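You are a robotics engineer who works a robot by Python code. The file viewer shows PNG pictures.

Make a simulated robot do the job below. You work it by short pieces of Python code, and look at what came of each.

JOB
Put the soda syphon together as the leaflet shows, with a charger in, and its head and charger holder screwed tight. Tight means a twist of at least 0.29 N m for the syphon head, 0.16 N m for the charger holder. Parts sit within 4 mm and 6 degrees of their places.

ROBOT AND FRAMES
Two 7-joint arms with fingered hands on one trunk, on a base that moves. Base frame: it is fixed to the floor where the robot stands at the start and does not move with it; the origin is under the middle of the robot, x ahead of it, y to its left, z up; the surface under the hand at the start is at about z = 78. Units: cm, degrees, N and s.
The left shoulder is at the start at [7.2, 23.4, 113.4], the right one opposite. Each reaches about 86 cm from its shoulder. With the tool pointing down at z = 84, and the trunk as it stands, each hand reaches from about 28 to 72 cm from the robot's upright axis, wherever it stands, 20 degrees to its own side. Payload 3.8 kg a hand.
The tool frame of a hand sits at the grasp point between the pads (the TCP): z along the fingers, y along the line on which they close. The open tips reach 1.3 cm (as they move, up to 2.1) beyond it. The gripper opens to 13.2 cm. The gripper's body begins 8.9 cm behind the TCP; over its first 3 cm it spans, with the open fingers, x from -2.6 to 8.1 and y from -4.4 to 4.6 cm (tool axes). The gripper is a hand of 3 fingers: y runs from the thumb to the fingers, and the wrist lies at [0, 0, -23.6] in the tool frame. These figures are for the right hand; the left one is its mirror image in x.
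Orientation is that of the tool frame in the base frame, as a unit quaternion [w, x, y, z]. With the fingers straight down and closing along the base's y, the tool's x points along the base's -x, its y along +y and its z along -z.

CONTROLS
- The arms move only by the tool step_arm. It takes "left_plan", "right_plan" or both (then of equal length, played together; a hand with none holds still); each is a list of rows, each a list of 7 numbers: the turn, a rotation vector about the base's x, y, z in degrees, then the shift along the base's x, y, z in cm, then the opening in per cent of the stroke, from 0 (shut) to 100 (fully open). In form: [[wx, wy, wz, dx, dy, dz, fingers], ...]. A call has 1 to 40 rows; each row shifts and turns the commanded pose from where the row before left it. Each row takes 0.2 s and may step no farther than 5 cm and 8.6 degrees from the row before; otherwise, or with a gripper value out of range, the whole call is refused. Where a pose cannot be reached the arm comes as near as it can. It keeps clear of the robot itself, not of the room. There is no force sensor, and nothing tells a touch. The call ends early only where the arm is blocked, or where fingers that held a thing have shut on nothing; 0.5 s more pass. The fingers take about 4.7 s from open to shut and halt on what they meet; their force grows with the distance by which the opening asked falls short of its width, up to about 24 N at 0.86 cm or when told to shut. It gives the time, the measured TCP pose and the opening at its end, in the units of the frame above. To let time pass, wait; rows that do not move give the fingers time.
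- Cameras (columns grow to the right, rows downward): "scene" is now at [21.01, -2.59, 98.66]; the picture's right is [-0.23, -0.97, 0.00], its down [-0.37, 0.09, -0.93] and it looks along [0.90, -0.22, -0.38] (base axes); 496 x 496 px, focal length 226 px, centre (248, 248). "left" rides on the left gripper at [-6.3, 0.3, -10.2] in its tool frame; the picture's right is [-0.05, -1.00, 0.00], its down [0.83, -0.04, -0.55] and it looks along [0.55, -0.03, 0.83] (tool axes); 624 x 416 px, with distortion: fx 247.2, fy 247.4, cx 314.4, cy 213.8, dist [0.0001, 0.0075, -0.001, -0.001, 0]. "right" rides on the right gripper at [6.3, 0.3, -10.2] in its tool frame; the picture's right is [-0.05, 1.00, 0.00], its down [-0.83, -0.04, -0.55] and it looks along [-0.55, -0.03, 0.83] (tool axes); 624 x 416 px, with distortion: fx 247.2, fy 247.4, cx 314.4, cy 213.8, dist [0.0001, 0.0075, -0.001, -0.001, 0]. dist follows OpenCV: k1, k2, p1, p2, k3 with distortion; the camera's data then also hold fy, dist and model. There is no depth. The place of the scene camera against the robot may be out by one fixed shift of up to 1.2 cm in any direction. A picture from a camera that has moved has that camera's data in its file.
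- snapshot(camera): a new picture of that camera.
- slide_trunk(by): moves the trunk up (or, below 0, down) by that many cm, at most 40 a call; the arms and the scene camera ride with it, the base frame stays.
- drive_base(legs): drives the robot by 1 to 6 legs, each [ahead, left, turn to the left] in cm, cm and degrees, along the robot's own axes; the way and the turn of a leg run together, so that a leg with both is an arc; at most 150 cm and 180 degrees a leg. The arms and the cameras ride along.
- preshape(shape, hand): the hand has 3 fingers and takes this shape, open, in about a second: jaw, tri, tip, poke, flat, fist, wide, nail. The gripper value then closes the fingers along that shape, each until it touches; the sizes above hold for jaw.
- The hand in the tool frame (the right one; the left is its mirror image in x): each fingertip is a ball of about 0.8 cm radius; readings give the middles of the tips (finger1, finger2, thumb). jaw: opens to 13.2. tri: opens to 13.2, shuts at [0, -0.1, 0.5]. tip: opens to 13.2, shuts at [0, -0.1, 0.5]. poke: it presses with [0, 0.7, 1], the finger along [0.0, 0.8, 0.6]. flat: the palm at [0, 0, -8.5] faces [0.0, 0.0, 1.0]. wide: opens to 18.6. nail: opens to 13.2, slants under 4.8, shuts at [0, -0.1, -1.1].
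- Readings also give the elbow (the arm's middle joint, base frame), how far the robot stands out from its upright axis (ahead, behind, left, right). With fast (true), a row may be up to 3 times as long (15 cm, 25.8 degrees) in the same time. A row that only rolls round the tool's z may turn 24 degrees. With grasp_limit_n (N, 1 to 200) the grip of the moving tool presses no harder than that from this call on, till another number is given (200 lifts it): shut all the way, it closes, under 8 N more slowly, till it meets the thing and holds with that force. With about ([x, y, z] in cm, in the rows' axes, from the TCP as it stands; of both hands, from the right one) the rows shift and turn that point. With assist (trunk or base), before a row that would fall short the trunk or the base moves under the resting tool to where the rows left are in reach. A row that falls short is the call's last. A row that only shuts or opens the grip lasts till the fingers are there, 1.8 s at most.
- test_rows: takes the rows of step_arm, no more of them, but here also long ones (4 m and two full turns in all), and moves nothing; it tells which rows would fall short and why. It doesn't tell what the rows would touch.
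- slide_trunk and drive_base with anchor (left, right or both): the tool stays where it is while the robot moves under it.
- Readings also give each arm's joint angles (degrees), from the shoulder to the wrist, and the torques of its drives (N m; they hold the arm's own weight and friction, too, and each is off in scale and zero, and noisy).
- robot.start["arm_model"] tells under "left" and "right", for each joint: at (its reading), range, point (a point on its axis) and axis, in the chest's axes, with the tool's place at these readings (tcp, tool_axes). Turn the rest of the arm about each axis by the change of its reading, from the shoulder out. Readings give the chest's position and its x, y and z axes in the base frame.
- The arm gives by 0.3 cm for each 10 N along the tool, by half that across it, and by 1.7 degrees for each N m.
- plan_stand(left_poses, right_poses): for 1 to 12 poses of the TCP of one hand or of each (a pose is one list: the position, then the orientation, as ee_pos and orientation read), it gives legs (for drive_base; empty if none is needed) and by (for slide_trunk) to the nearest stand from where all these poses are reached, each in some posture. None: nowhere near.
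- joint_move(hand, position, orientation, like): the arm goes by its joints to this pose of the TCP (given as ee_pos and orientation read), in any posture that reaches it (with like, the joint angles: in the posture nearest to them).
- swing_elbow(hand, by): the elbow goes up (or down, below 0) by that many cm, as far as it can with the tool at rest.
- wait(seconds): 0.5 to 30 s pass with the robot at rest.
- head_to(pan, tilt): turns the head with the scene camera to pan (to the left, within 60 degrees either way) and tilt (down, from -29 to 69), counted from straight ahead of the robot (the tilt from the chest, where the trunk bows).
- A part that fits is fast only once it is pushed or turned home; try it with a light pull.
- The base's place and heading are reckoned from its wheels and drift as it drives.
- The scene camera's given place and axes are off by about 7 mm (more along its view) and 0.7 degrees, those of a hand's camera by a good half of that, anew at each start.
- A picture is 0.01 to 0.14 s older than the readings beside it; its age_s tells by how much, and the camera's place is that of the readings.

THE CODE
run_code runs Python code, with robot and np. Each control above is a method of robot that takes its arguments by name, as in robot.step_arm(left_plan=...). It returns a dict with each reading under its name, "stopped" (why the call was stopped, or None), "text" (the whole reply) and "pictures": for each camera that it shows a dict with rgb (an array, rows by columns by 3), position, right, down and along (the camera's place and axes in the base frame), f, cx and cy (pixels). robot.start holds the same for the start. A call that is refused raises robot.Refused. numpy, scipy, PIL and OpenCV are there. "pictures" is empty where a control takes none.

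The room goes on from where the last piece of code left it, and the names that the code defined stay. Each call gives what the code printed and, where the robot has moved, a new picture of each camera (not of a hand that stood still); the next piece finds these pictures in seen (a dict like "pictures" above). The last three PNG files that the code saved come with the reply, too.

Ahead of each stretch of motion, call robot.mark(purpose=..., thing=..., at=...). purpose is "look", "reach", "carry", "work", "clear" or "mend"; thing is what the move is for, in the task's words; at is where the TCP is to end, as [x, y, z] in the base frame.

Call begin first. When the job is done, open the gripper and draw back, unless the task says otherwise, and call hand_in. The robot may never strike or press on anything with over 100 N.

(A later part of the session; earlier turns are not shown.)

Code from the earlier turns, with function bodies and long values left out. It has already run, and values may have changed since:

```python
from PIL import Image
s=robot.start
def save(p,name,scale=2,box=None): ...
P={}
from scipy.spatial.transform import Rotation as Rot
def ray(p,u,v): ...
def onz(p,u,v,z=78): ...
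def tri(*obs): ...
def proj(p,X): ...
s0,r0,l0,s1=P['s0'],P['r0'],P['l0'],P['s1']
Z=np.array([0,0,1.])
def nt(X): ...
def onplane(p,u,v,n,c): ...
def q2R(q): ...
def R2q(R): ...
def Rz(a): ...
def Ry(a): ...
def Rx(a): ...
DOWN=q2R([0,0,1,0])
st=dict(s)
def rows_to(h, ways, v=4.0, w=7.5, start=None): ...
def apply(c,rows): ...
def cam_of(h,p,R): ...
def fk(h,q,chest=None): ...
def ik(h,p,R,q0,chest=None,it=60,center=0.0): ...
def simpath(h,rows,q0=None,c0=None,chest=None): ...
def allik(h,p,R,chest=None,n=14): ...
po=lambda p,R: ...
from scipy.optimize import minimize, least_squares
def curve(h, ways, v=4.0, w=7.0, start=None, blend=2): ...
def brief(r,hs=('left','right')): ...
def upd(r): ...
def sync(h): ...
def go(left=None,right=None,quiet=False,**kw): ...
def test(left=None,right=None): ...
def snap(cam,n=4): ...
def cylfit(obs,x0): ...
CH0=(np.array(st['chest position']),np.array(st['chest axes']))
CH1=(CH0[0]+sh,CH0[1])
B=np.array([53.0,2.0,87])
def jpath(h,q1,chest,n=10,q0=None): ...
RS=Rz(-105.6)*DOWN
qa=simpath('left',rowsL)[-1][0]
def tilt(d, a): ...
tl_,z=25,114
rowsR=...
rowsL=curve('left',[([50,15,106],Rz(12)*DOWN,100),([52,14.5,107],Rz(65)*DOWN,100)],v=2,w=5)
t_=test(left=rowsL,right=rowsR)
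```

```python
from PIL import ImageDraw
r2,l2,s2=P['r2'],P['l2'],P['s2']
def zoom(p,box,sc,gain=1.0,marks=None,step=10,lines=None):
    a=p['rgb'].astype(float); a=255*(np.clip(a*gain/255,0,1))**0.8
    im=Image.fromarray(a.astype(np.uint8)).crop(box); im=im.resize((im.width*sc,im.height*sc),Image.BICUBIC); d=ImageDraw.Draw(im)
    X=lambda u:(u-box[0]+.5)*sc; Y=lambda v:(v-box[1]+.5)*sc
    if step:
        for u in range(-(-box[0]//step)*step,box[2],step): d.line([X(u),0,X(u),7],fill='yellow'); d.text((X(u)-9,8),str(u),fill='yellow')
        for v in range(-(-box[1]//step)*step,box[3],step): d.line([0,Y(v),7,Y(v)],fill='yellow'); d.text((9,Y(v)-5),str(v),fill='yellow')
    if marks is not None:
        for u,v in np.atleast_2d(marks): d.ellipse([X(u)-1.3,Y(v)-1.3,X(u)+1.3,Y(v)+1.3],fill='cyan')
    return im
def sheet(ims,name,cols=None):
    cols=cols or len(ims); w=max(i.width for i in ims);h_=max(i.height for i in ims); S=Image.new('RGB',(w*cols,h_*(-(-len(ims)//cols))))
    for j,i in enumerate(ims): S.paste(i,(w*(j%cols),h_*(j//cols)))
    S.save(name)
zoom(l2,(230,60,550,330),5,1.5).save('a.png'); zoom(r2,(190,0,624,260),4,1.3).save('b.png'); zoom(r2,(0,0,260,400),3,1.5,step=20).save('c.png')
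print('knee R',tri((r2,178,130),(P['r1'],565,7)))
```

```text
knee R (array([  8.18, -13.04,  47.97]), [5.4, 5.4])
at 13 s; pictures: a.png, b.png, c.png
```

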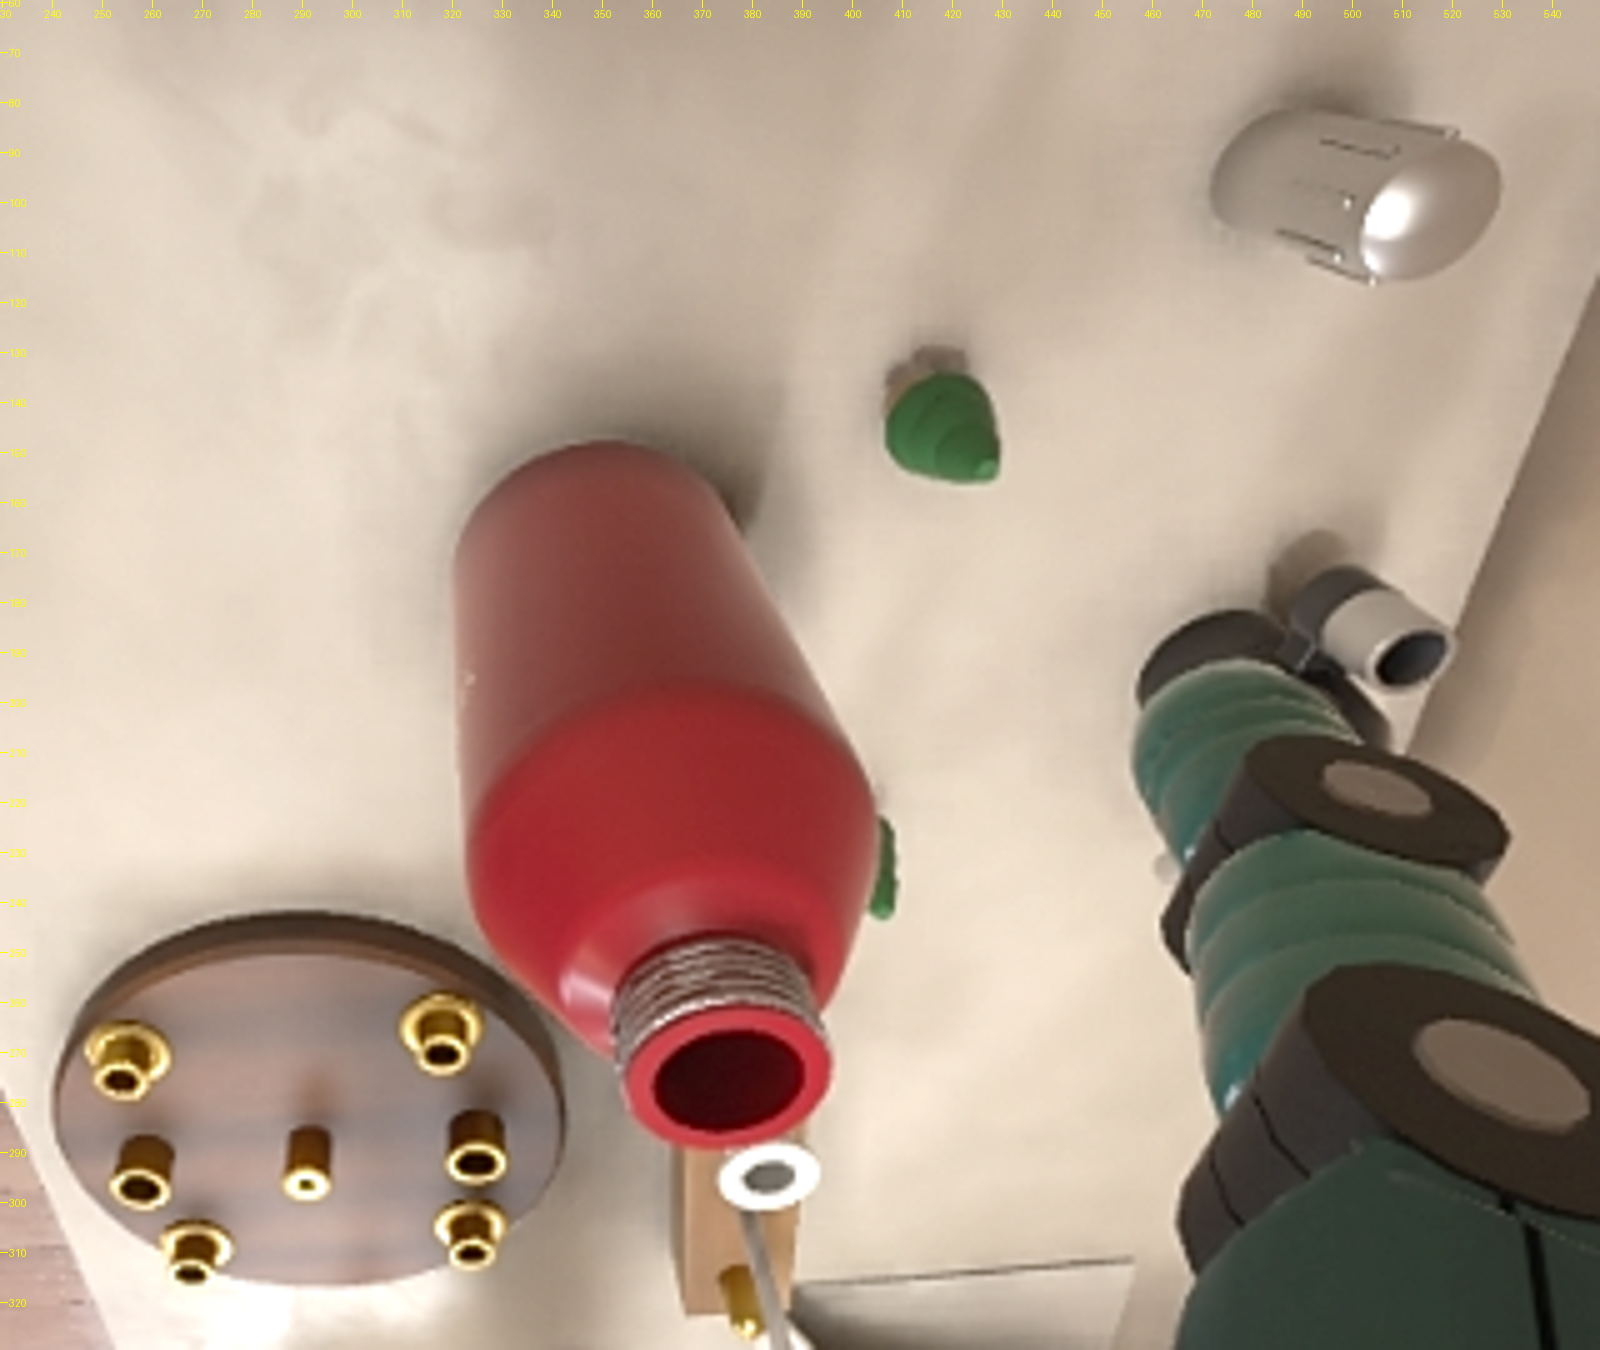

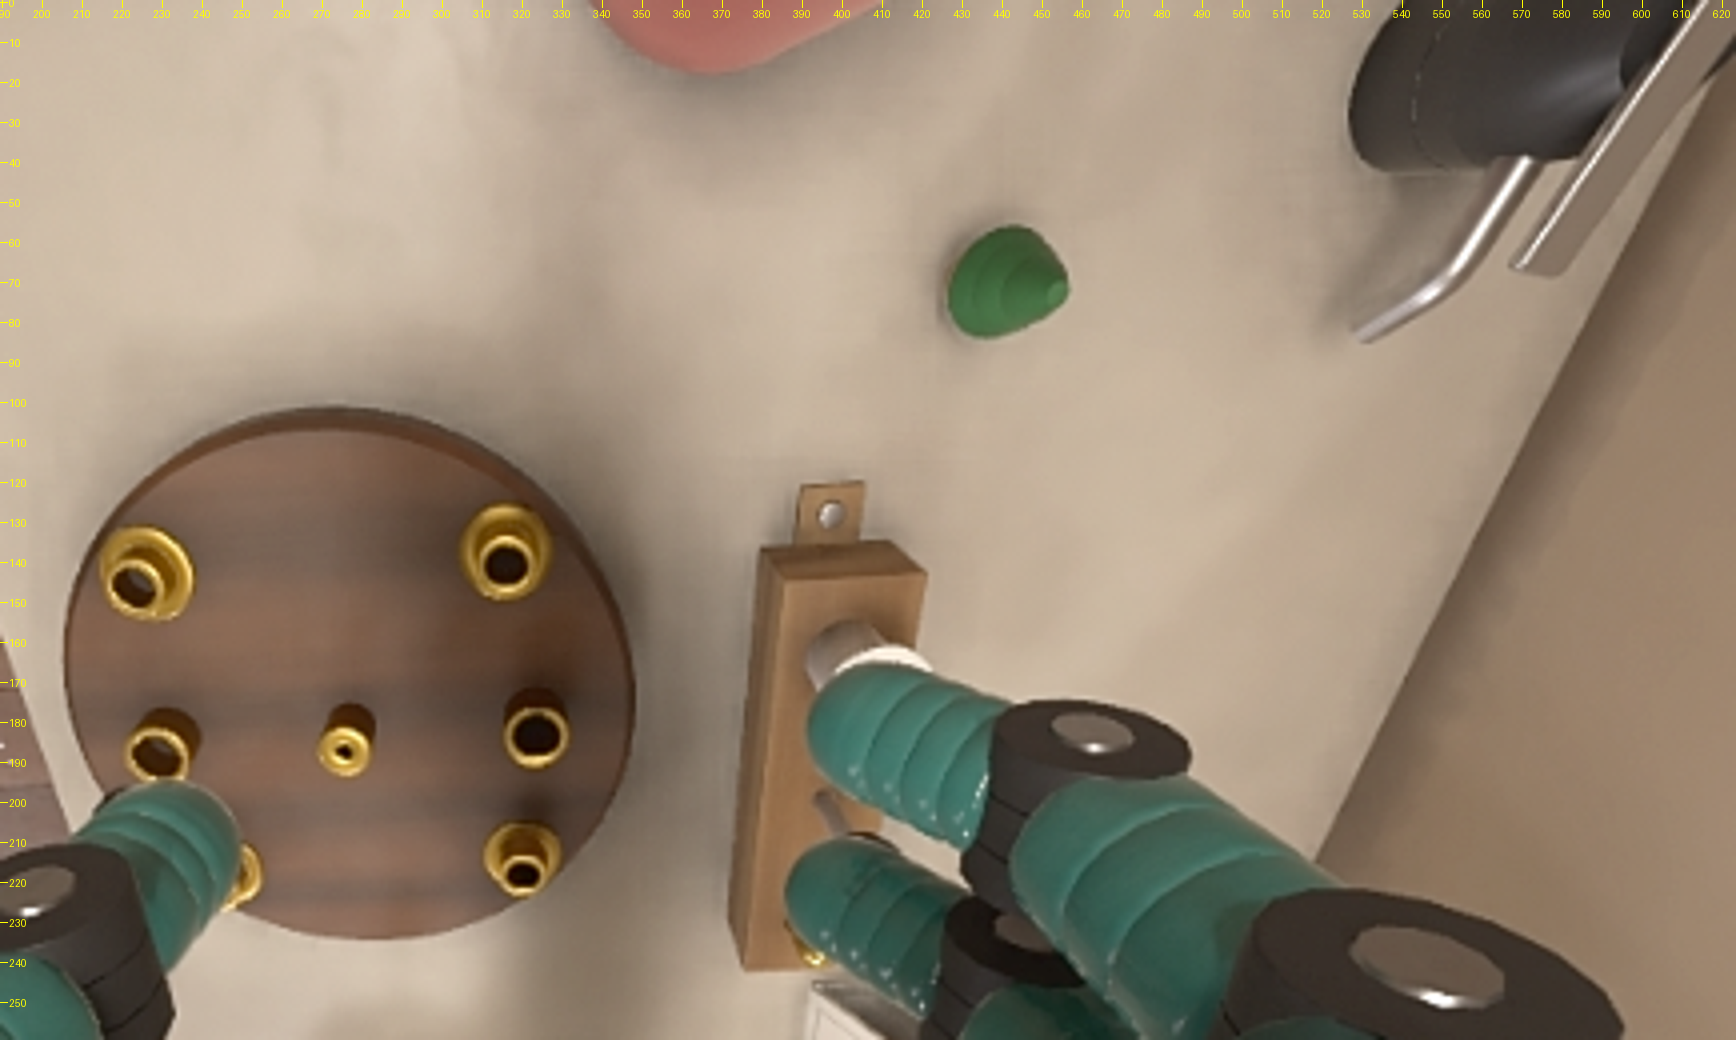

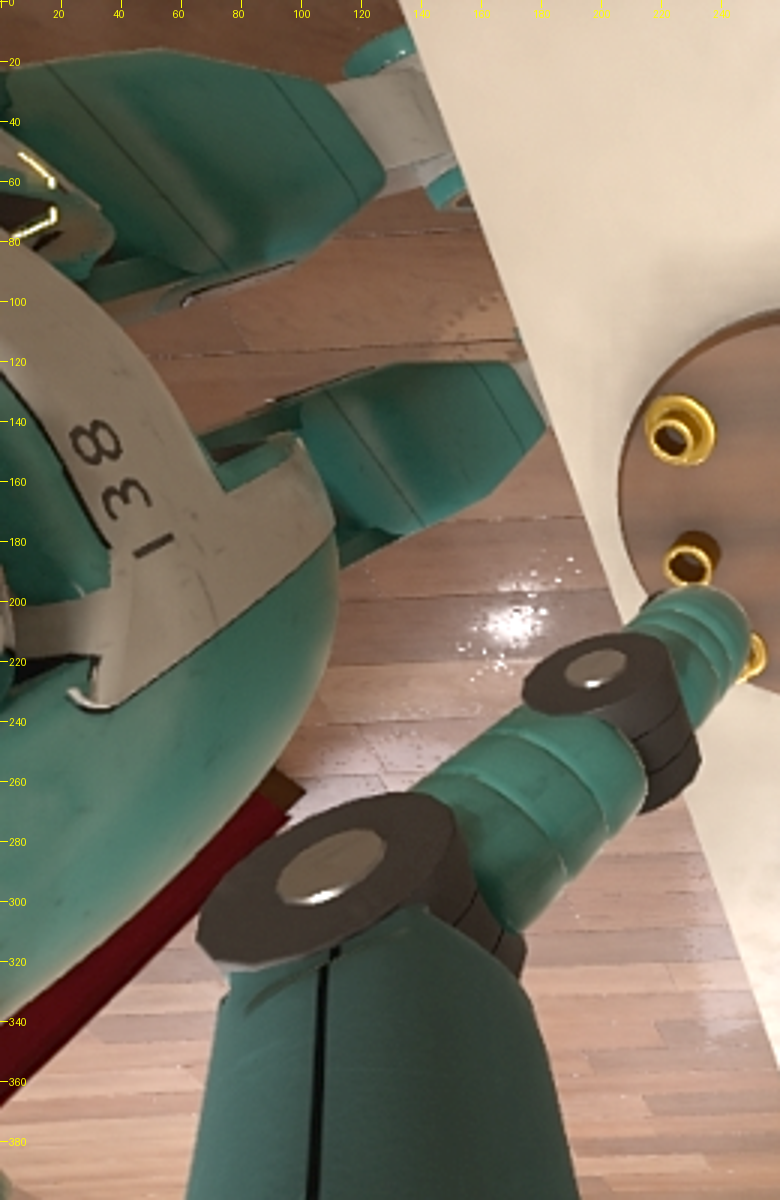

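```python
zoom(l0,(270,230,480,416),6,2.5).save('a.png'); zoom(l2,(0,130,240,416),4,2.5).save('b.png')
print('8',tri((r2,32,146),(l0,437,383)),'3',tri((r2,42,165),(l0,452,385)))
print('band corner',tri((r2,100,145),(l0,412,322)))
def sym(p,a,b):
    f=lambda X:np.r_[proj(p,X)-a,proj(p,X*[1,-1,1])-b]
    r_=least_squares(f,[0,8,65.]); return r_.x,r_.fun
print('thigh seams',sym(r2,(16,22),(141,175)),sym(r2,(76,90),(107,130)),sym(r2,(90,25),(175,151)))
```

```text
8 (array([16.13, -3.14, 93.15]), [0.27, 0.27]) 3 (array([16.11, -4.99, 93.57]), [0.53, 0.53])
band corner (array([10.1 , -5.59, 79.93]), [0.36, 0.36])
thigh seams (array([-2.31, 14.7 , 63.23]), array([-0.19,  0.16,  0.27, -0.22])) (array([-1.7 ,  3.9 , 63.35]), array([-0.41,  0.33,  0.45, -0.36])) (array([ 1.06, 14.15, 51.28]), array([-0.34,  0.24,  0.45, -0.3 ]))
at 13 s; pictures: a.png, b.png
```

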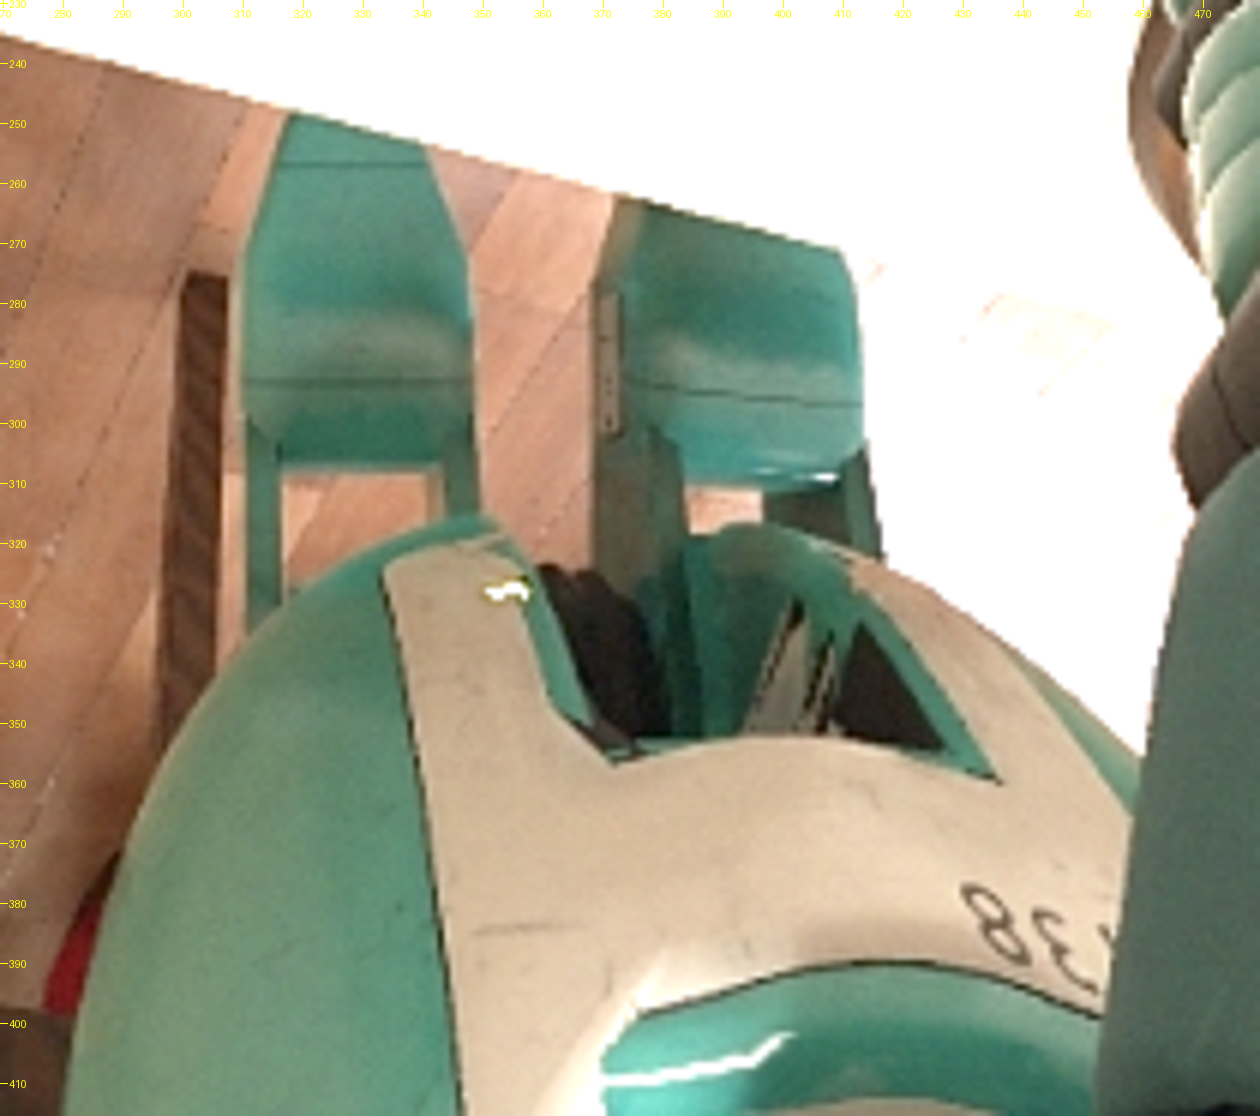

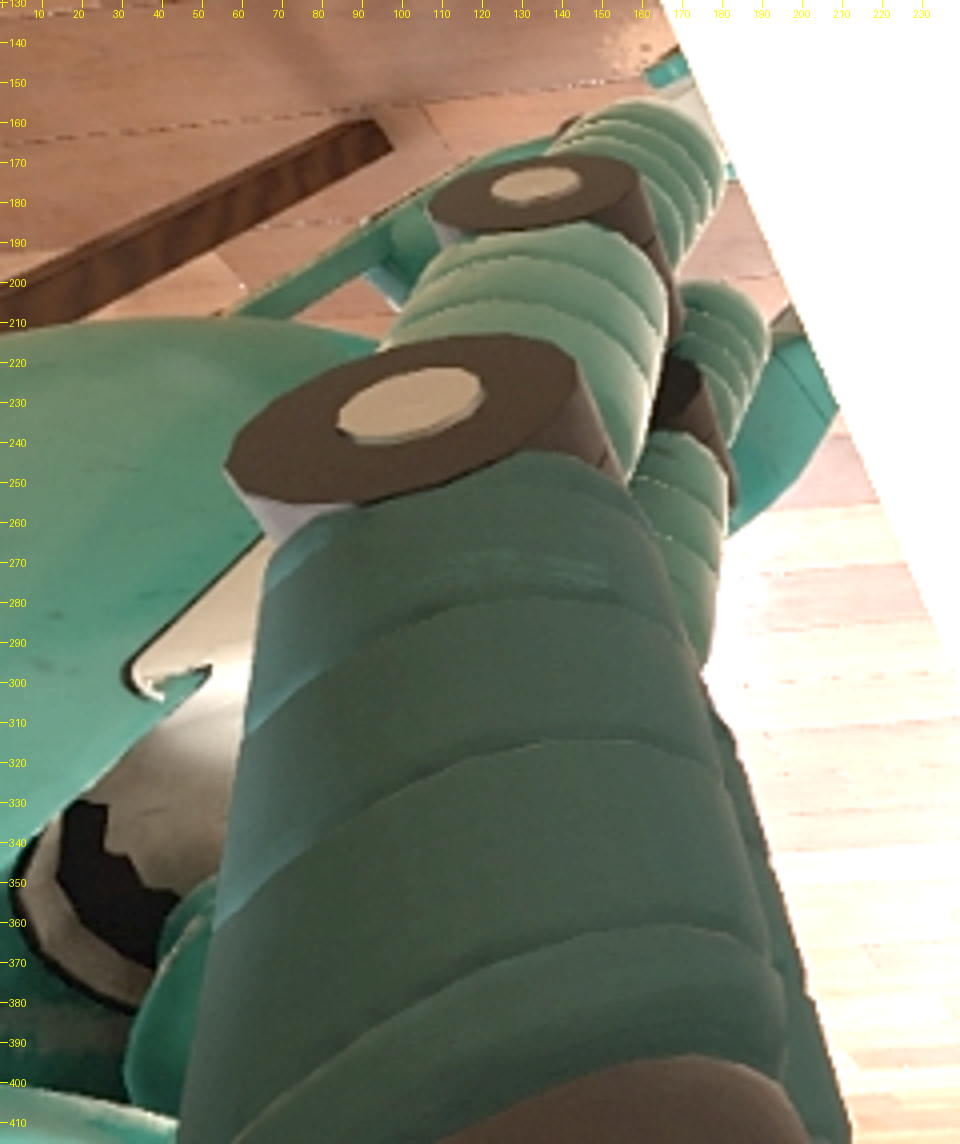

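```python
print('bar end',tri((l0,303.5,275.5),(l2,95,163)))
print('on floor',onz(l0,303.5,275.5,0),onz(l2,95,163,0))
for z in (45,60,70):
    print(z,'red L',onz(l0,282,390,z),'red R',onz(r2,93,268,z),onz(r2,0,360,z))
zoom(l0,(150,200,624,416),3,2.8,step=20).save('a.png'); zoom(l2,(0,0,240,230),4,2.5).save('b.png'); zoom(r0,(300,0,624,110),5,2.5).save('c.png')
```

```text
bar end (array([-67.58,  16.54,  -2.23]), [0.17, 0.17])
on floor [-64.98  16.67  -0.  ] [-65.44  16.48   0.  ]
45 red L [-113.14   26.08   45.  ] red R [-64.97 -46.08  45.  ] [-167.12  -86.24   45.  ]
60 red L [-73.78  23.74  60.  ] red R [-42.26 -37.34  60.  ] [-123.18  -69.16   60.  ]
70 red L [-47.54  22.18  70.  ] red R [-27.13 -31.52  70.  ] [-93.89 -57.77  70.  ]
at 13 s; pictures: a.png, b.png, c.png
```

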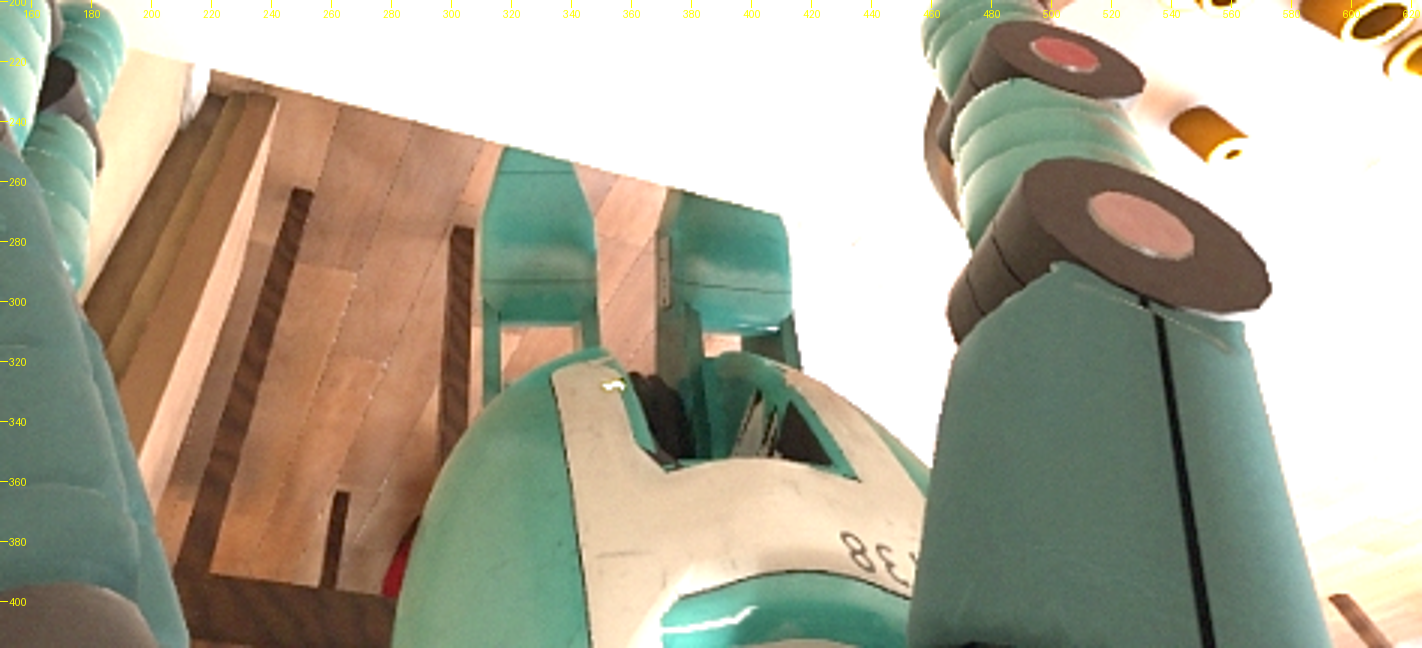

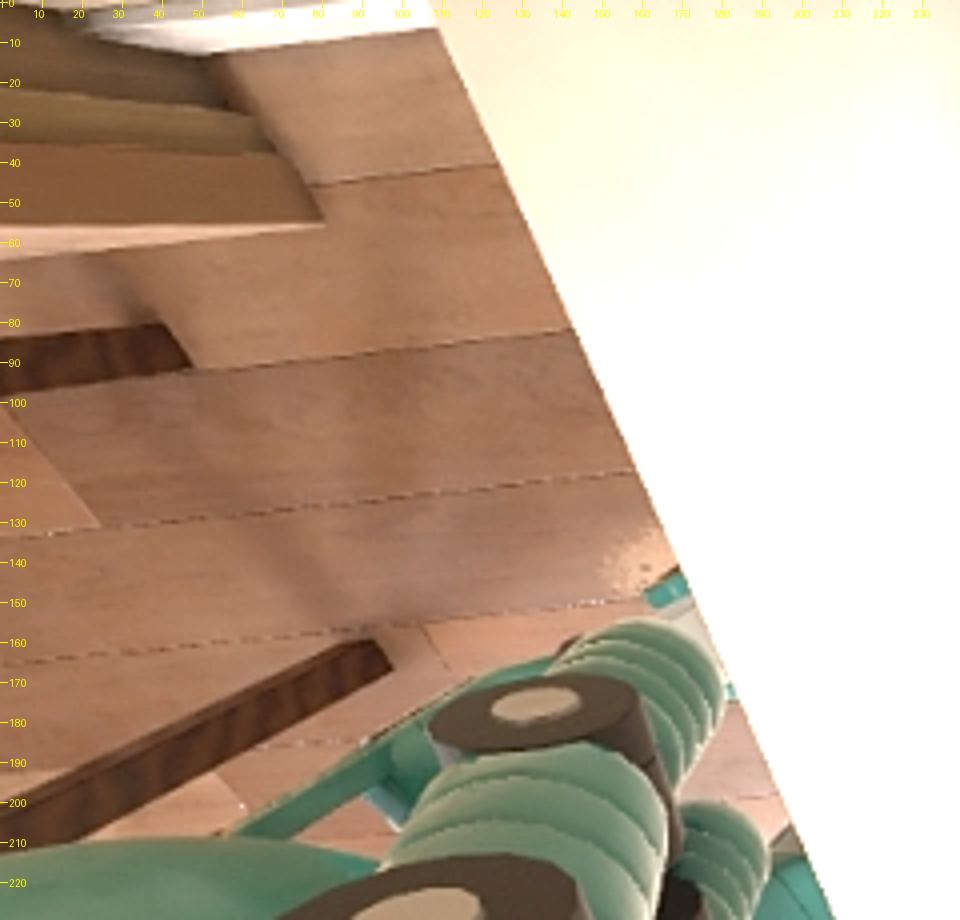

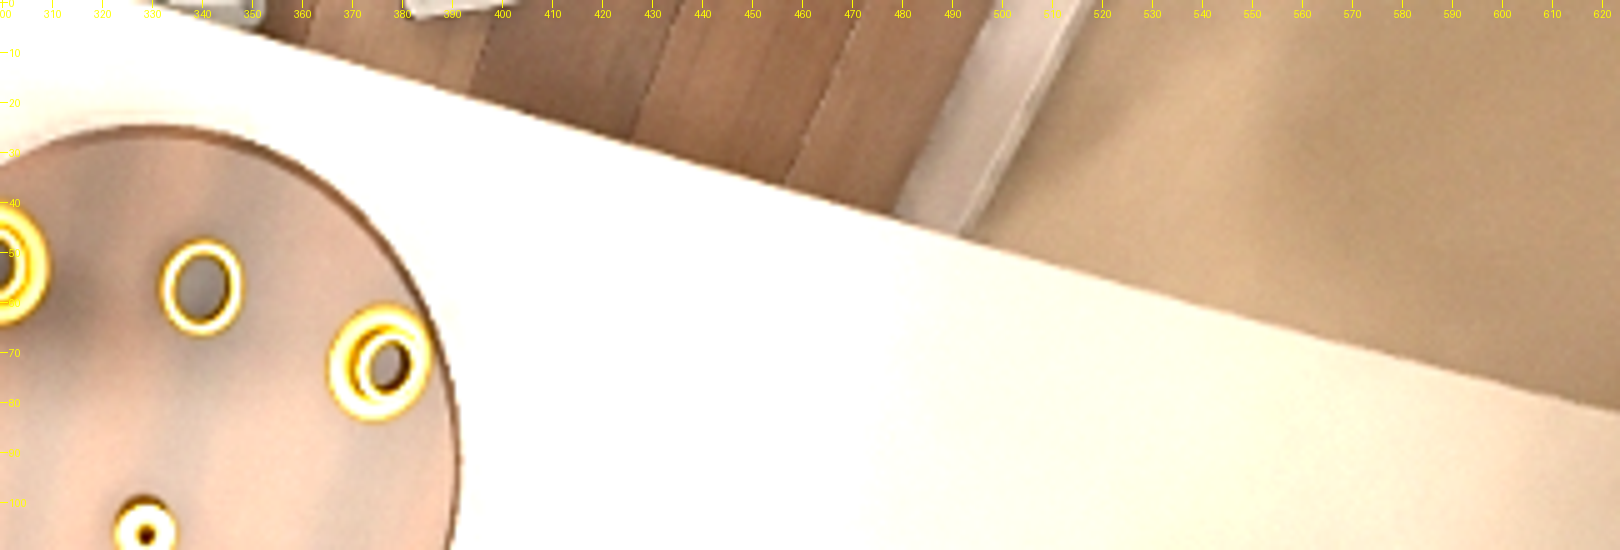

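```python
from scipy.ndimage import map_coordinates, gaussian_filter
OBS={
's0':dict(A=(342.7,445.5),B=(301,309.5),D=(394,352.8),E=(356.5,305.3),G=(418,311),sleeve=(314,240.8),screw=(285.6,282.4),tube=(370.8,136.6),tree1=(243.2,242),inlet=(208.2,218)),
's2':dict(A=(150,481),B=(131,347),C=(253,429.5),D=(211.5,357),E=(189.3,319.8),F=(314,382.5),G=(239,309),sleeve=(148,266.7),screw=(125.7,316.3),tube=(178,164.2),tree1=(60.5,284),inlet=(10.5,261)),
'r0':dict(A=(377.6,72.6),B=(353,149.3),C=(340,57),D=(328.7,106.5),E=(319,146.5),F=(298,52),G=(285.5,134.7),sleeve=(319,209.2),screw=(336.8,194.4),tree1=(365.2,228.6),inlet=(380.5,279),tube=(282,254.6)),
'r2':dict(A=(222.8,144.8),B=(316,140.6),C=(229,188),D=(275.5,187.2),E=(323.5,183.3),G=(320,218),screw=(397.3,127.8),tree1=(453.8,72)),
'l2':dict(A=(253.7,275.3),B=(317.7,270.3),C=(257.7,296.7),D=(290.8,296.3),E=(324.8,291.6),F=(267.7,314),G=(323.6,310),sleeve=(383.4,294.8),inlet=(511.5,191),tree1=(406,242))}
def names(): return sorted({n for o in OBS.values() for n in o})
LM={n:tri(*[(P[k_],*o[n]) for k_,o in OBS.items() if n in o]) for n in names()}
for n in LM: print(n,LM[n])
def circle(X,r_,n=48,R=None):
    a=np.linspace(0,2*np.pi,n,endpoint=False); c=np.c_[np.cos(a),np.sin(a),0*a]*r_
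    return np.array(X)+(c if R is None else R.apply(c))
ims=[]
for k_,o in OBS.items():
    for n,(u,v) in o.items():
        box=(int(u)-14,int(v)-14,int(u)+15,int(v)+15)
        c=proj(P[k_],circle(LM[n][0],{'D':.9,'C':1.1,'E':1.1,'sleeve':1.9,'inlet':1.2,'screw':.4,'tree1':.3,'tube':.6}.get(n,.85),12)); c=c-proj(P[k_],LM[n][0])+[u,v]
        im=zoom(P[k_],box,6,1.3,np.r_[c,[[u,v]]],0); ImageDraw.Draw(im).text((2,2),k_+' '+n,fill='white'); ims.append(im)
sheet(ims,'a.png',9)
```

```text
A (array([ 28.19, -10.55,  82.02]), [0.44, 0.42, 0.19, 0.31, 0.4])
B (array([ 41.06, -14.12,  81.97]), [0.34, 0.6, 0.18, 0.49, 0.4])
C (array([ 25.77, -16.87,  82.31]), [0.45, 0.1, 0.34, 0.16])
D (array([ 32.89, -18.84,  82.64]), [0.31, 0.53, 0.17, 0.45, 0.3])
E (array([ 40.12, -20.79,  82.2 ]), [0.33, 0.46, 0.13, 0.49, 0.23])
F (array([ 24.71, -23.48,  81.97]), [0.31, 0.14, 0.26])
G (array([ 37.56, -27.  ,  82.08]), [0.23, 0.49, 0.14, 0.47, 0.2])
inlet (array([74.55, -6.04, 85.14]), [0.49, 0.54, 0.57, 0.62])
screw (array([ 53.22, -17.18,  78.17]), [0.22, 0.54, 0.12, 0.73])
sleeve (array([ 52.  , -21.11,  86.01]), [0.16, 0.51, 0.32, 0.44])
tree1 (array([ 58.7 , -11.01,  84.39]), [0.41, 0.66, 0.31, 0.52, 0.42])
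tube (array([ 50.79, -27.08, 100.96]), [0.12, 0.28, 0.25])
at 13 s; pictures: a.png
```

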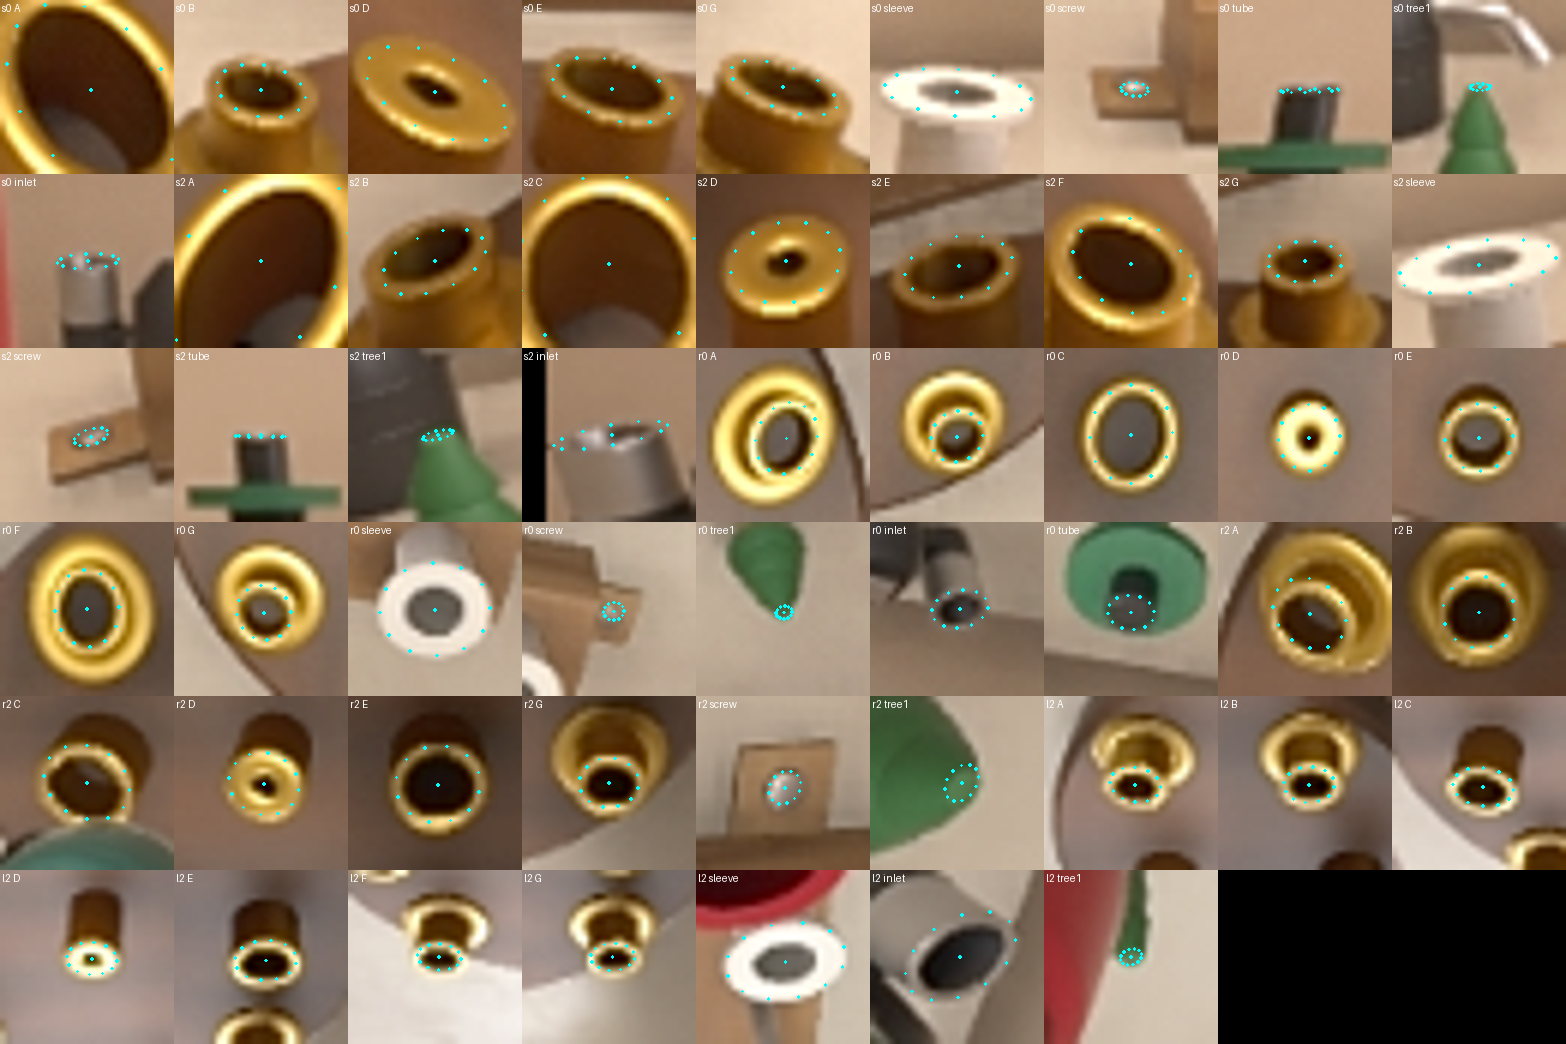

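```python
OBS['s0'].update(A=(342.2,444.7),G=(418,311.6)); OBS['s2'].update(E=(188.3,320.5),inlet=(11.5,261),C=(253.3,430.5)); OBS['r2'].update(G=(320.3,218.3),A=(222.8,145.2))
POSE={'r0':dict(s),'l0':dict(s),'s0':dict(s),'r2':dict(st),'l2':dict(st),'s2':dict(st)}
CN={'s':'scene','r':'right','l':'left'}
def tipsil(key,which=(0,1,2)):
    h=CN[key[0]]; p=P[key]; S=POSE[key]; R=q2R(S[h+'_orientation']); out=[]
    a=p['rgb'].astype(float); teal=(a[...,1]-a[...,0])/(a[...,1]+a[...,0]+10)
    for i in which:
        Xt=np.array(S[h+'_fingertips'][i]); X=np.array(S[h+'_ee_pos'])+R.apply(Xt); c=proj(p,X)
        d=proj(p,X+R.apply([0,-np.sign(Xt[1])*.5,.8]))-c; a0=np.arctan2(d[1],d[0])
        for da in np.radians(np.arange(-60,61,15)):
            e=np.array([np.cos(a0+da),np.sin(a0+da)]); rr=np.arange(2,40,.25); pts=c+rr[:,None]*e
            t=map_coordinates(teal,[pts[:,1],pts[:,0]],order=1); red=map_coordinates(a[...,0],[pts[:,1],pts[:,0]],order=1)
            j=np.where(t<0.0)[0]
            if len(j)==0 or j[0]<14 or j[0]>len(rr)-12: continue
            j=j[0]; lo,hi=red[j-12],red[j+8]
            if hi-lo<45: continue
            jj=j-12+np.argmax(red[j-12:j+9]>(lo+hi)/2); out.append((key,Xt,*pts[jj]))
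    return out
TIPS=tipsil('r2')+tipsil('r0',(0,2))+tipsil('l2',(0,))+tipsil('l0')
print(len(TIPS))
CAL={c:np.zeros(6) for c in('scene','right','left')}; SHIFT=np.zeros(3)
def corr(p,cam,cal=None,shift=None,extra=None):
    x=(CAL if cal is None else cal)[cam]; M=np.array([p['right'],p['down'],p['along']]).T
    q=dict(p); pos=np.array(p['position'])+M@x[:3]; M=M@Rot.from_rotvec(x[3:],degrees=True).as_matrix()
    if cam=='scene': pos=pos+(SHIFT if shift is None else shift)
    if extra is not None: pos=pos+extra[:3]; M=Rot.from_rotvec(extra[3:],degrees=True).as_matrix()@M
    q['position']=pos; q['right'],q['down'],q['along']=M.T; return q
OLD=set()   # pictures from before a drive
def ba():
    global SHIFT,LM,CP
    nm=[n for n in names() if sum(n in o for o in OBS.values())>1]; keys=list(OBS)
    X0=np.array([tri(*[(P[k_],*o[n]) for k_,o in OBS.items() if n in o])[0] for n in nm])
    def unpack(x):
        cal={c:x[6*i:6*i+6] for i,c in enumerate(('scene','right','left'))}; sh_=x[18:21]; od=x[21:24]; ex=x[24:24+6*len(keys)].reshape(-1,6); X=x[24+6*len(keys):].reshape(-1,3)
        cp={}
        for j,k_ in enumerate(keys):
            c=corr(P[k_],CN[k_[0]],cal,sh_,ex[j])
            if k_ in OLD:
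                Q=Rz(od[2]); c['position']=Q.apply(c['position'])+[od[0],od[1],0]
                for a in('right','down','along'): c[a]=Q.apply(c[a])
            cp[k_]=c
        return cal,sh_,od,ex,X,cp
    tp=[]
    for key,Xt,u,v in TIPS:
        h=CN[key[0]];S=POSE[key];p=P[key];o,d=ray(p,u,v);M=np.array([p['right'],p['down'],p['along']])
        tp.append((h=='left',M@(np.array(S[h+'_ee_pos'])+q2R(S[h+'_orientation']).apply(Xt)-o),M@d))
    isl=np.array([t[0] for t in tp]);TX=np.array([t[1] for t in tp]);TD=np.array([t[2] for t in tp])
    def f(x,det=False):
        cal,sh_,od,ex,X,cp=unpack(x); res={}
        for k_ in keys:
            ns=[n for n in OBS[k_] if n in nm]
            res[k_]=(np.atleast_2d(proj(cp[k_],X[[nm.index(n) for n in ns]]))-np.array([OBS[k_][n] for n in ns])).ravel()/0.5
        tr=np.zeros(len(tp))
        for h,m in(('left',isl),('right',~isl)):
            tr[m]=np.linalg.norm(np.cross(TX[m]-cal[h][:3],Rot.from_rotvec(cal[h][3:],degrees=True).apply(TD[m])),axis=1)-0.8
        res['tips']=tr/0.15
        res['prior']=np.r_[cal['scene']/[.5,.5,.8,.6,.6,.6],cal['right']/[.3,.3,.4,.35,.35,.35],cal['left']/[.3,.3,.4,.35,.35,.35],sh_/.6,od/[1,1,1],(ex/[.08,.08,.08,.15,.15,.15]).ravel()]
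        return res if det else np.concatenate(list(res.values()))
    r_=least_squares(f,np.r_[np.zeros(24+6*len(keys)),X0.ravel()],loss='soft_l1',f_scale=2)
    cal,SHIFT,od,ex,X,CP=unpack(r_.x); CAL.update(cal); LM=dict(zip(nm,X))
    sd=np.sqrt(np.diag(np.linalg.inv(r_.jac.T@r_.jac)))
    print({k_:round(float(np.sqrt(np.mean(v**2))),2) for k_,v in f(r_.x,True).items()}); print(CAL,SHIFT,'odo',od); print('sd',sd[:24])
    for k_,e in zip(keys,ex): print(' ',k_,e)
    for n,x_,s_ in zip(nm,X,sd[24+6*len(keys):].reshape(-1,3)): print(n,x_,s_)
ba()
print('neck',tri((CP['l2'],375.3,275.6),(CP['s0'],144,137.3)))
print('holder top',tri((CP['l2'],517,102),(CP['r0'],431,274.5)))
print('tree2',onz(CP['l2'],427,153,LM['tree1'][2]))
print('band corner',tri((CP['r2'],100,145),(corr(l0,'left'),412,323)),sym(corr(l0,'left'),(353,318.5),(404,319)),sym(corr(l0,'left'),(348,315.5),(394,316.5)),sym(CP['r2'],(36,78),(98,146)))
print('edge',nt(onz(CP['r2'],160,72,78.2)),nt(onz(CP['r2'],200,175,78.2)),'pyr',nt(onz(CP['r2'],205.3,165,80)))
```

```text
36
{'s0': 0.71, 's2': 0.75, 'r0': 0.62, 'r2': 0.51, 'l2': 0.31, 'tips': 0.37, 'prior': 0.47}
{'scene': array([0.56, 0.06, 0.31, 0.27, 0.09, 0.36]), 'right': array([-0.25, -0.29,  0.65,  0.28,  0.08, -0.19]), 'left': array([-0.36, -0.09,  0.17,  0.14,  0.13, -0.2 ])} [ 0.28 -0.13 -0.24] odo [ 0. -0. -0.]
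sd [0.21 0.39 0.26 0.29 0.28 0.23 0.08 0.09 0.11 0.21 0.2  0.24 0.13 0.08 0.17 0.24 0.24 0.25 0.27 0.26 0.42 1.   1.   1.  ]
  s0 [ 0.02 -0.02 -0.01 -0.01 -0.    0.01]
  s2 [-0.01  0.02  0.    0.01 -0.03 -0.02]
  r0 [-0.02  0.04  0.05  0.06  0.01 -0.  ]
  r2 [-0.01 -0.03 -0.04  0.03  0.04  0.08]
  l2 [ 0.02 -0.01 -0.01  0.   -0.05  0.04]
A [ 28.2  -10.83  81.93] [0.12 0.12 0.22]
B [ 40.89 -14.31  81.81] [0.11 0.11 0.23]
C [ 25.67 -17.06  81.98] [0.13 0.13 0.22]
D [ 32.8  -18.95  82.5 ] [0.11 0.12 0.22]
E [ 39.96 -20.86  82.04] [0.12 0.13 0.23]
F [ 24.61 -23.71  81.75] [0.13 0.16 0.25]
G [ 37.45 -27.05  81.86] [0.12 0.15 0.24]
inlet [74.44 -6.6  84.85] [0.26 0.2  0.29]
screw [ 52.72 -17.35  78.37] [0.16 0.15 0.28]
sleeve [ 51.73 -21.42  85.8 ] [0.15 0.14 0.24]
tree1 [ 58.39 -11.27  84.19] [0.15 0.14 0.25]
tube [ 50.19 -27.26 100.67] [0.16 0.15 0.19]
neck (array([ 52.73,   1.44, 100.46]), [0.07, 0.07])
holder top (array([74.29,  6.42, 84.51]), [0.37, 0.37])
tree2 [63.91  3.6  84.19]
band corner (array([10.05, -5.53, 79.6 ]), [0.22, 0.22]) (array([ 7.44,  5.51, 76.93]), array([ 0.02, -0.68, -0.02,  0.68])) (array([ 2.71,  5.51, 73.08]), array([ 0.01, -0.34, -0.01,  0.34])) (array([ 1.21,  5.83, 71.21]), array([ 0.86, -0.76, -1.03,  0.87]))
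edge [22.83  6.27 78.2 ] [23.51 -8.72 78.2 ] pyr [25.8  -6.31 80.  ]
at 13 s; pictures: none, as the robot has not moved
```

```python
robot.mark(purpose="reach",thing="sleeve of the soda syphon",at=[52,-18,111])
r=upd(robot.slide_trunk(by=4)); brief(r); print(r['chest axes'],r['trunk travel left (down, up)'],r['stands out'])
```

```text
t 14.0 stopped None chest [0.35, 0.02, 116.43] base [-0.16, 0.22, -0.2]
left [52.03, 14.48, 110.94] [65.1  0.2  0.4] gap 13.19 q [109.4, 52.6, -66.3, 80.9, -77.6, 104.8, 29.9] tq [16.23, 2.88, 6.84, 0.3, 0.31, 0.07, 0.17] elb [33.36, 36.22, 126.59]
right [42.33, -10.03, 110.83] [-105.8   -0.3   -0. ] gap 6.6 q [101.1, 49.8, -49.8, 102.7, -77.3, 112.5, -85.6] tq [15.76, 4.69, 5.84, -0.22, 0.06, -0.13, 0.1] elb [34.08, -36.19, 122.65]
[[0.9733, 0.0, -0.2297], [0.0, 1.0, -0.0001], [0.2297, 0.0001, 0.9733]] [-45.9, 2.2] [60.3, 28.0, 43.2, 43.2]
at 14 s; pictures: scene, right, left
```

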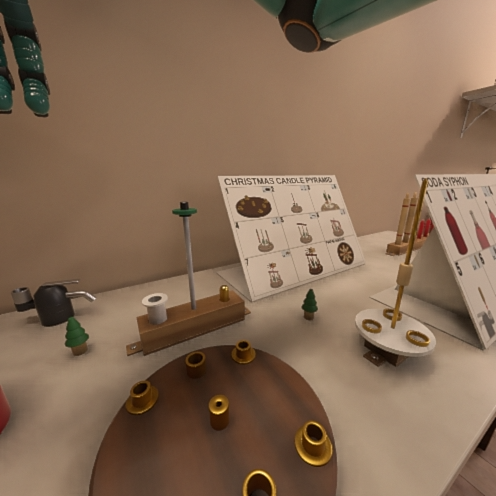

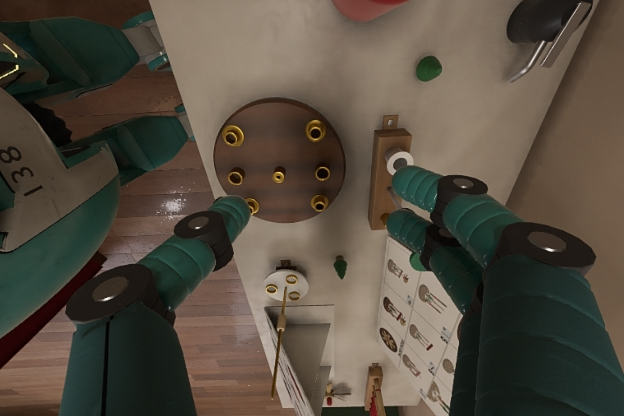

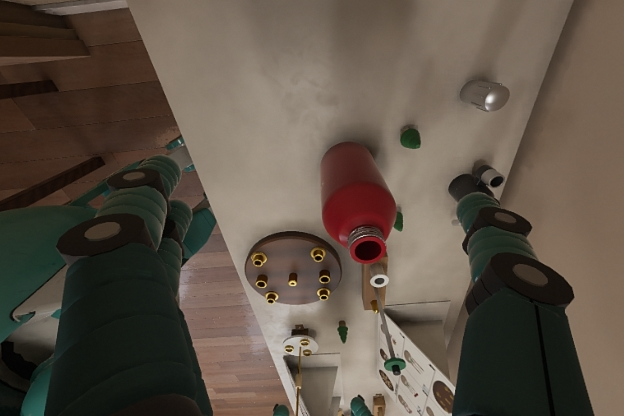

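```python
for c_,k_ in(('right','r3'),('left','l3'),('scene','s3')): P[k_]=snap(c_); POSE[k_]=dict(st)
CHn=(np.array(st['chest position']),np.array(st['chest axes']))
cpts=np.array([[16.1,-4,93.3],[10.05,-5.5,79.6],[7.44,-5.5,76.93],[2.71,-5.5,73.08],[1.2,-5.8,71.2]])
cl=(cpts-CH0[0])@CH0[1].T; cn=cl@CHn[1]+CHn[0]; print(cn)
for sh in([11,-7.5,0],[12,-7,0],[12.5,-8,0]):
    sh=np.array(sh,float); CH1=(CHn[0]+sh,CHn[1]); print(sh,[nt(c+sh)[[0,2]].round(1).tolist() for c in cn])
    for nm,h,p,R,q0 in(('head','right',[71.7,-10,81.5],Rz(-130)*DOWN,[100,10,-80,30,-90,80,-60]),('holder','left',[74.3,6.4,83],Rz(60)*DOWN,[100,10,-80,30,-90,80,0]),('high','right',[52.7,1.4,122.5],RS,[140,25,-75,60,-60,105,-90]),('sleeve','right',[51.7,-21.4,85],RS,[100,60,-80,120,-90,80,-80]),('charger','right',[48.5,-33.2,84.5],RS,[100,60,-80,120,-90,80,-80])):
        q,e,pts=ik(h,np.array(p),R,q0,CH1,center=.1); print('  ',nm,q.round(),round(e,2),pts[3].round())
```

```text
[[16.16 -3.9  99.54]
 [12.01 -5.41 85.15]
 [ 9.78 -5.41 82.16]
 [ 5.61 -5.41 77.7 ]
 [ 4.37 -5.71 75.64]]
[11.  -7.5  0. ] [[29.2, 99.5], [25.6, 85.2], [23.5, 82.2], [19.5, 77.7], [18.4, 75.6]]
   head [  96.   14.  -86.   34.  -84.   76. -102.] 0.0 [ 47. -26. 112.]
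   holder [ 94.  28. -86.  40. -83.  76.   0.] 0.0 [ 48.  18. 113.]
   high [139.  25. -78.  62. -57. 104. -93.] 0.0 [ 41. -25. 138.]
   sleeve [ 92.  57. -88. 115. -96.  73. -86.] 0.0 [ 43. -49. 118.]
   charger [ 79.  78. -80. 125. -99.  72. -99.] 0.0 [ 34. -58. 118.]
[12. -7.  0.] [[30.1, 99.5], [26.5, 85.2], [24.3, 82.2], [20.3, 77.7], [19.2, 75.6]]
   head [ 96.  18. -87.  42. -84.  75. -97.] 0.0 [ 49. -27. 113.]
   holder [ 94.  30. -86.  46. -83.  76.   4.] 0.0 [ 49.  20. 114.]
   high [139.  27. -77.  66. -56. 103. -91.] 0.0 [ 42. -25. 138.]
   sleeve [ 91.  59. -88. 118. -97.  73. -85.] 0.0 [ 44. -49. 118.]
   charger [  78.   80.  -80.  127. -100.   72.  -98.] 0.0 [ 34. -58. 118.]
[12.5 -8.   0. ] [[30.8, 99.5], [27.2, 85.2], [25.1, 82.2], [21.0, 77.7], [19.9, 75.6]]
   head [ 96.  18. -87.  43. -85.  75. -96.] 0.0 [ 49. -28. 113.]
   holder [ 94.  33. -87.  49. -84.  75.   5.] 0.0 [ 49.  21. 114.]
   high [139.  25. -77.  65. -56. 103. -90.] 0.0 [ 43. -26. 138.]
   sleeve [ 92.  57. -88. 118. -97.  73. -83.] 0.0 [ 45. -49. 118.]
   charger [  78.   78.  -80.  128. -100.   72.  -96.] 0.0 [ 36. -58. 118.]
at 14 s; pictures: none, as the robot has not moved
```

```python
robot.mark(purpose="reach",thing="sleeve of the soda syphon",at=[53.3,-17.5,110.8])
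r=upd(robot.drive_base(legs=[[11,-7.5,0]])); brief(r)
robot.mark(purpose="look",thing="syphon bottle",at=r['right_ee_pos'])
r=upd(robot.head_to(pan=2,tilt=14)); brief(r); print(r['head pan, tilt'])
sync('left');sync('right')
def take(*keys,n=4):
    for k_ in keys: P[k_]=snap(CN[k_[0]],n); POSE[k_]=dict(st); CP[k_]=corr(P[k_],CN[k_[0]])
take('r4','l4','s4'); print(P['s4']['position'],P['s4']['along'])
```

```text
t 16.0 stopped None chest [11.34, -7.7, 116.37] base [10.96, -7.42, 0.1]
left [63.14, 6.76, 111.09] [64.8 -0.  -0.2] gap 13.19 q [109.5, 52.7, -66.4, 80.9, -77.5, 104.7, 29.9] tq [14.95, 2.41, 6.02, -0.22, 0.12, -0.17, 0.11] elb [44.48, 28.32, 126.44]
right [53.18, -17.77, 111.07] [-105.8    0.     0.2] gap 6.6 q [101.0, 50.0, -49.6, 103.0, -77.1, 112.3, -85.5] tq [15.47, 4.09, 5.65, -0.68, -0.08, -0.12, 0.04] elb [45.19, -43.84, 122.47]
t 17.5 stopped None chest [11.39, -7.66, 116.29] base [10.98, -7.44, 0.1]
left [63.23, 6.74, 111.13] [64.8  0.1  0.1] gap 13.19 q [109.5, 52.7, -66.4, 81.0, -77.5, 104.7, 29.9] tq [15.74, 2.34, 6.25, -0.06, 0.13, -0.05, 0.03] elb [44.48, 28.32, 126.44]
right [53.46, -17.87, 110.97] [-105.8    0.     0. ] gap 6.6 q [100.9, 50.0, -49.6, 102.9, -77.1, 112.3, -85.5] tq [16.08, 3.94, 5.51, -0.58, 0.0, -0.08, 0.06] elb [45.19, -43.84, 122.47]
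[2.0, 14.0]
[ 33.16  -7.3  105.69] [ 0.97  0.03 -0.24]
at 18 s; pictures: scene, right, left
```

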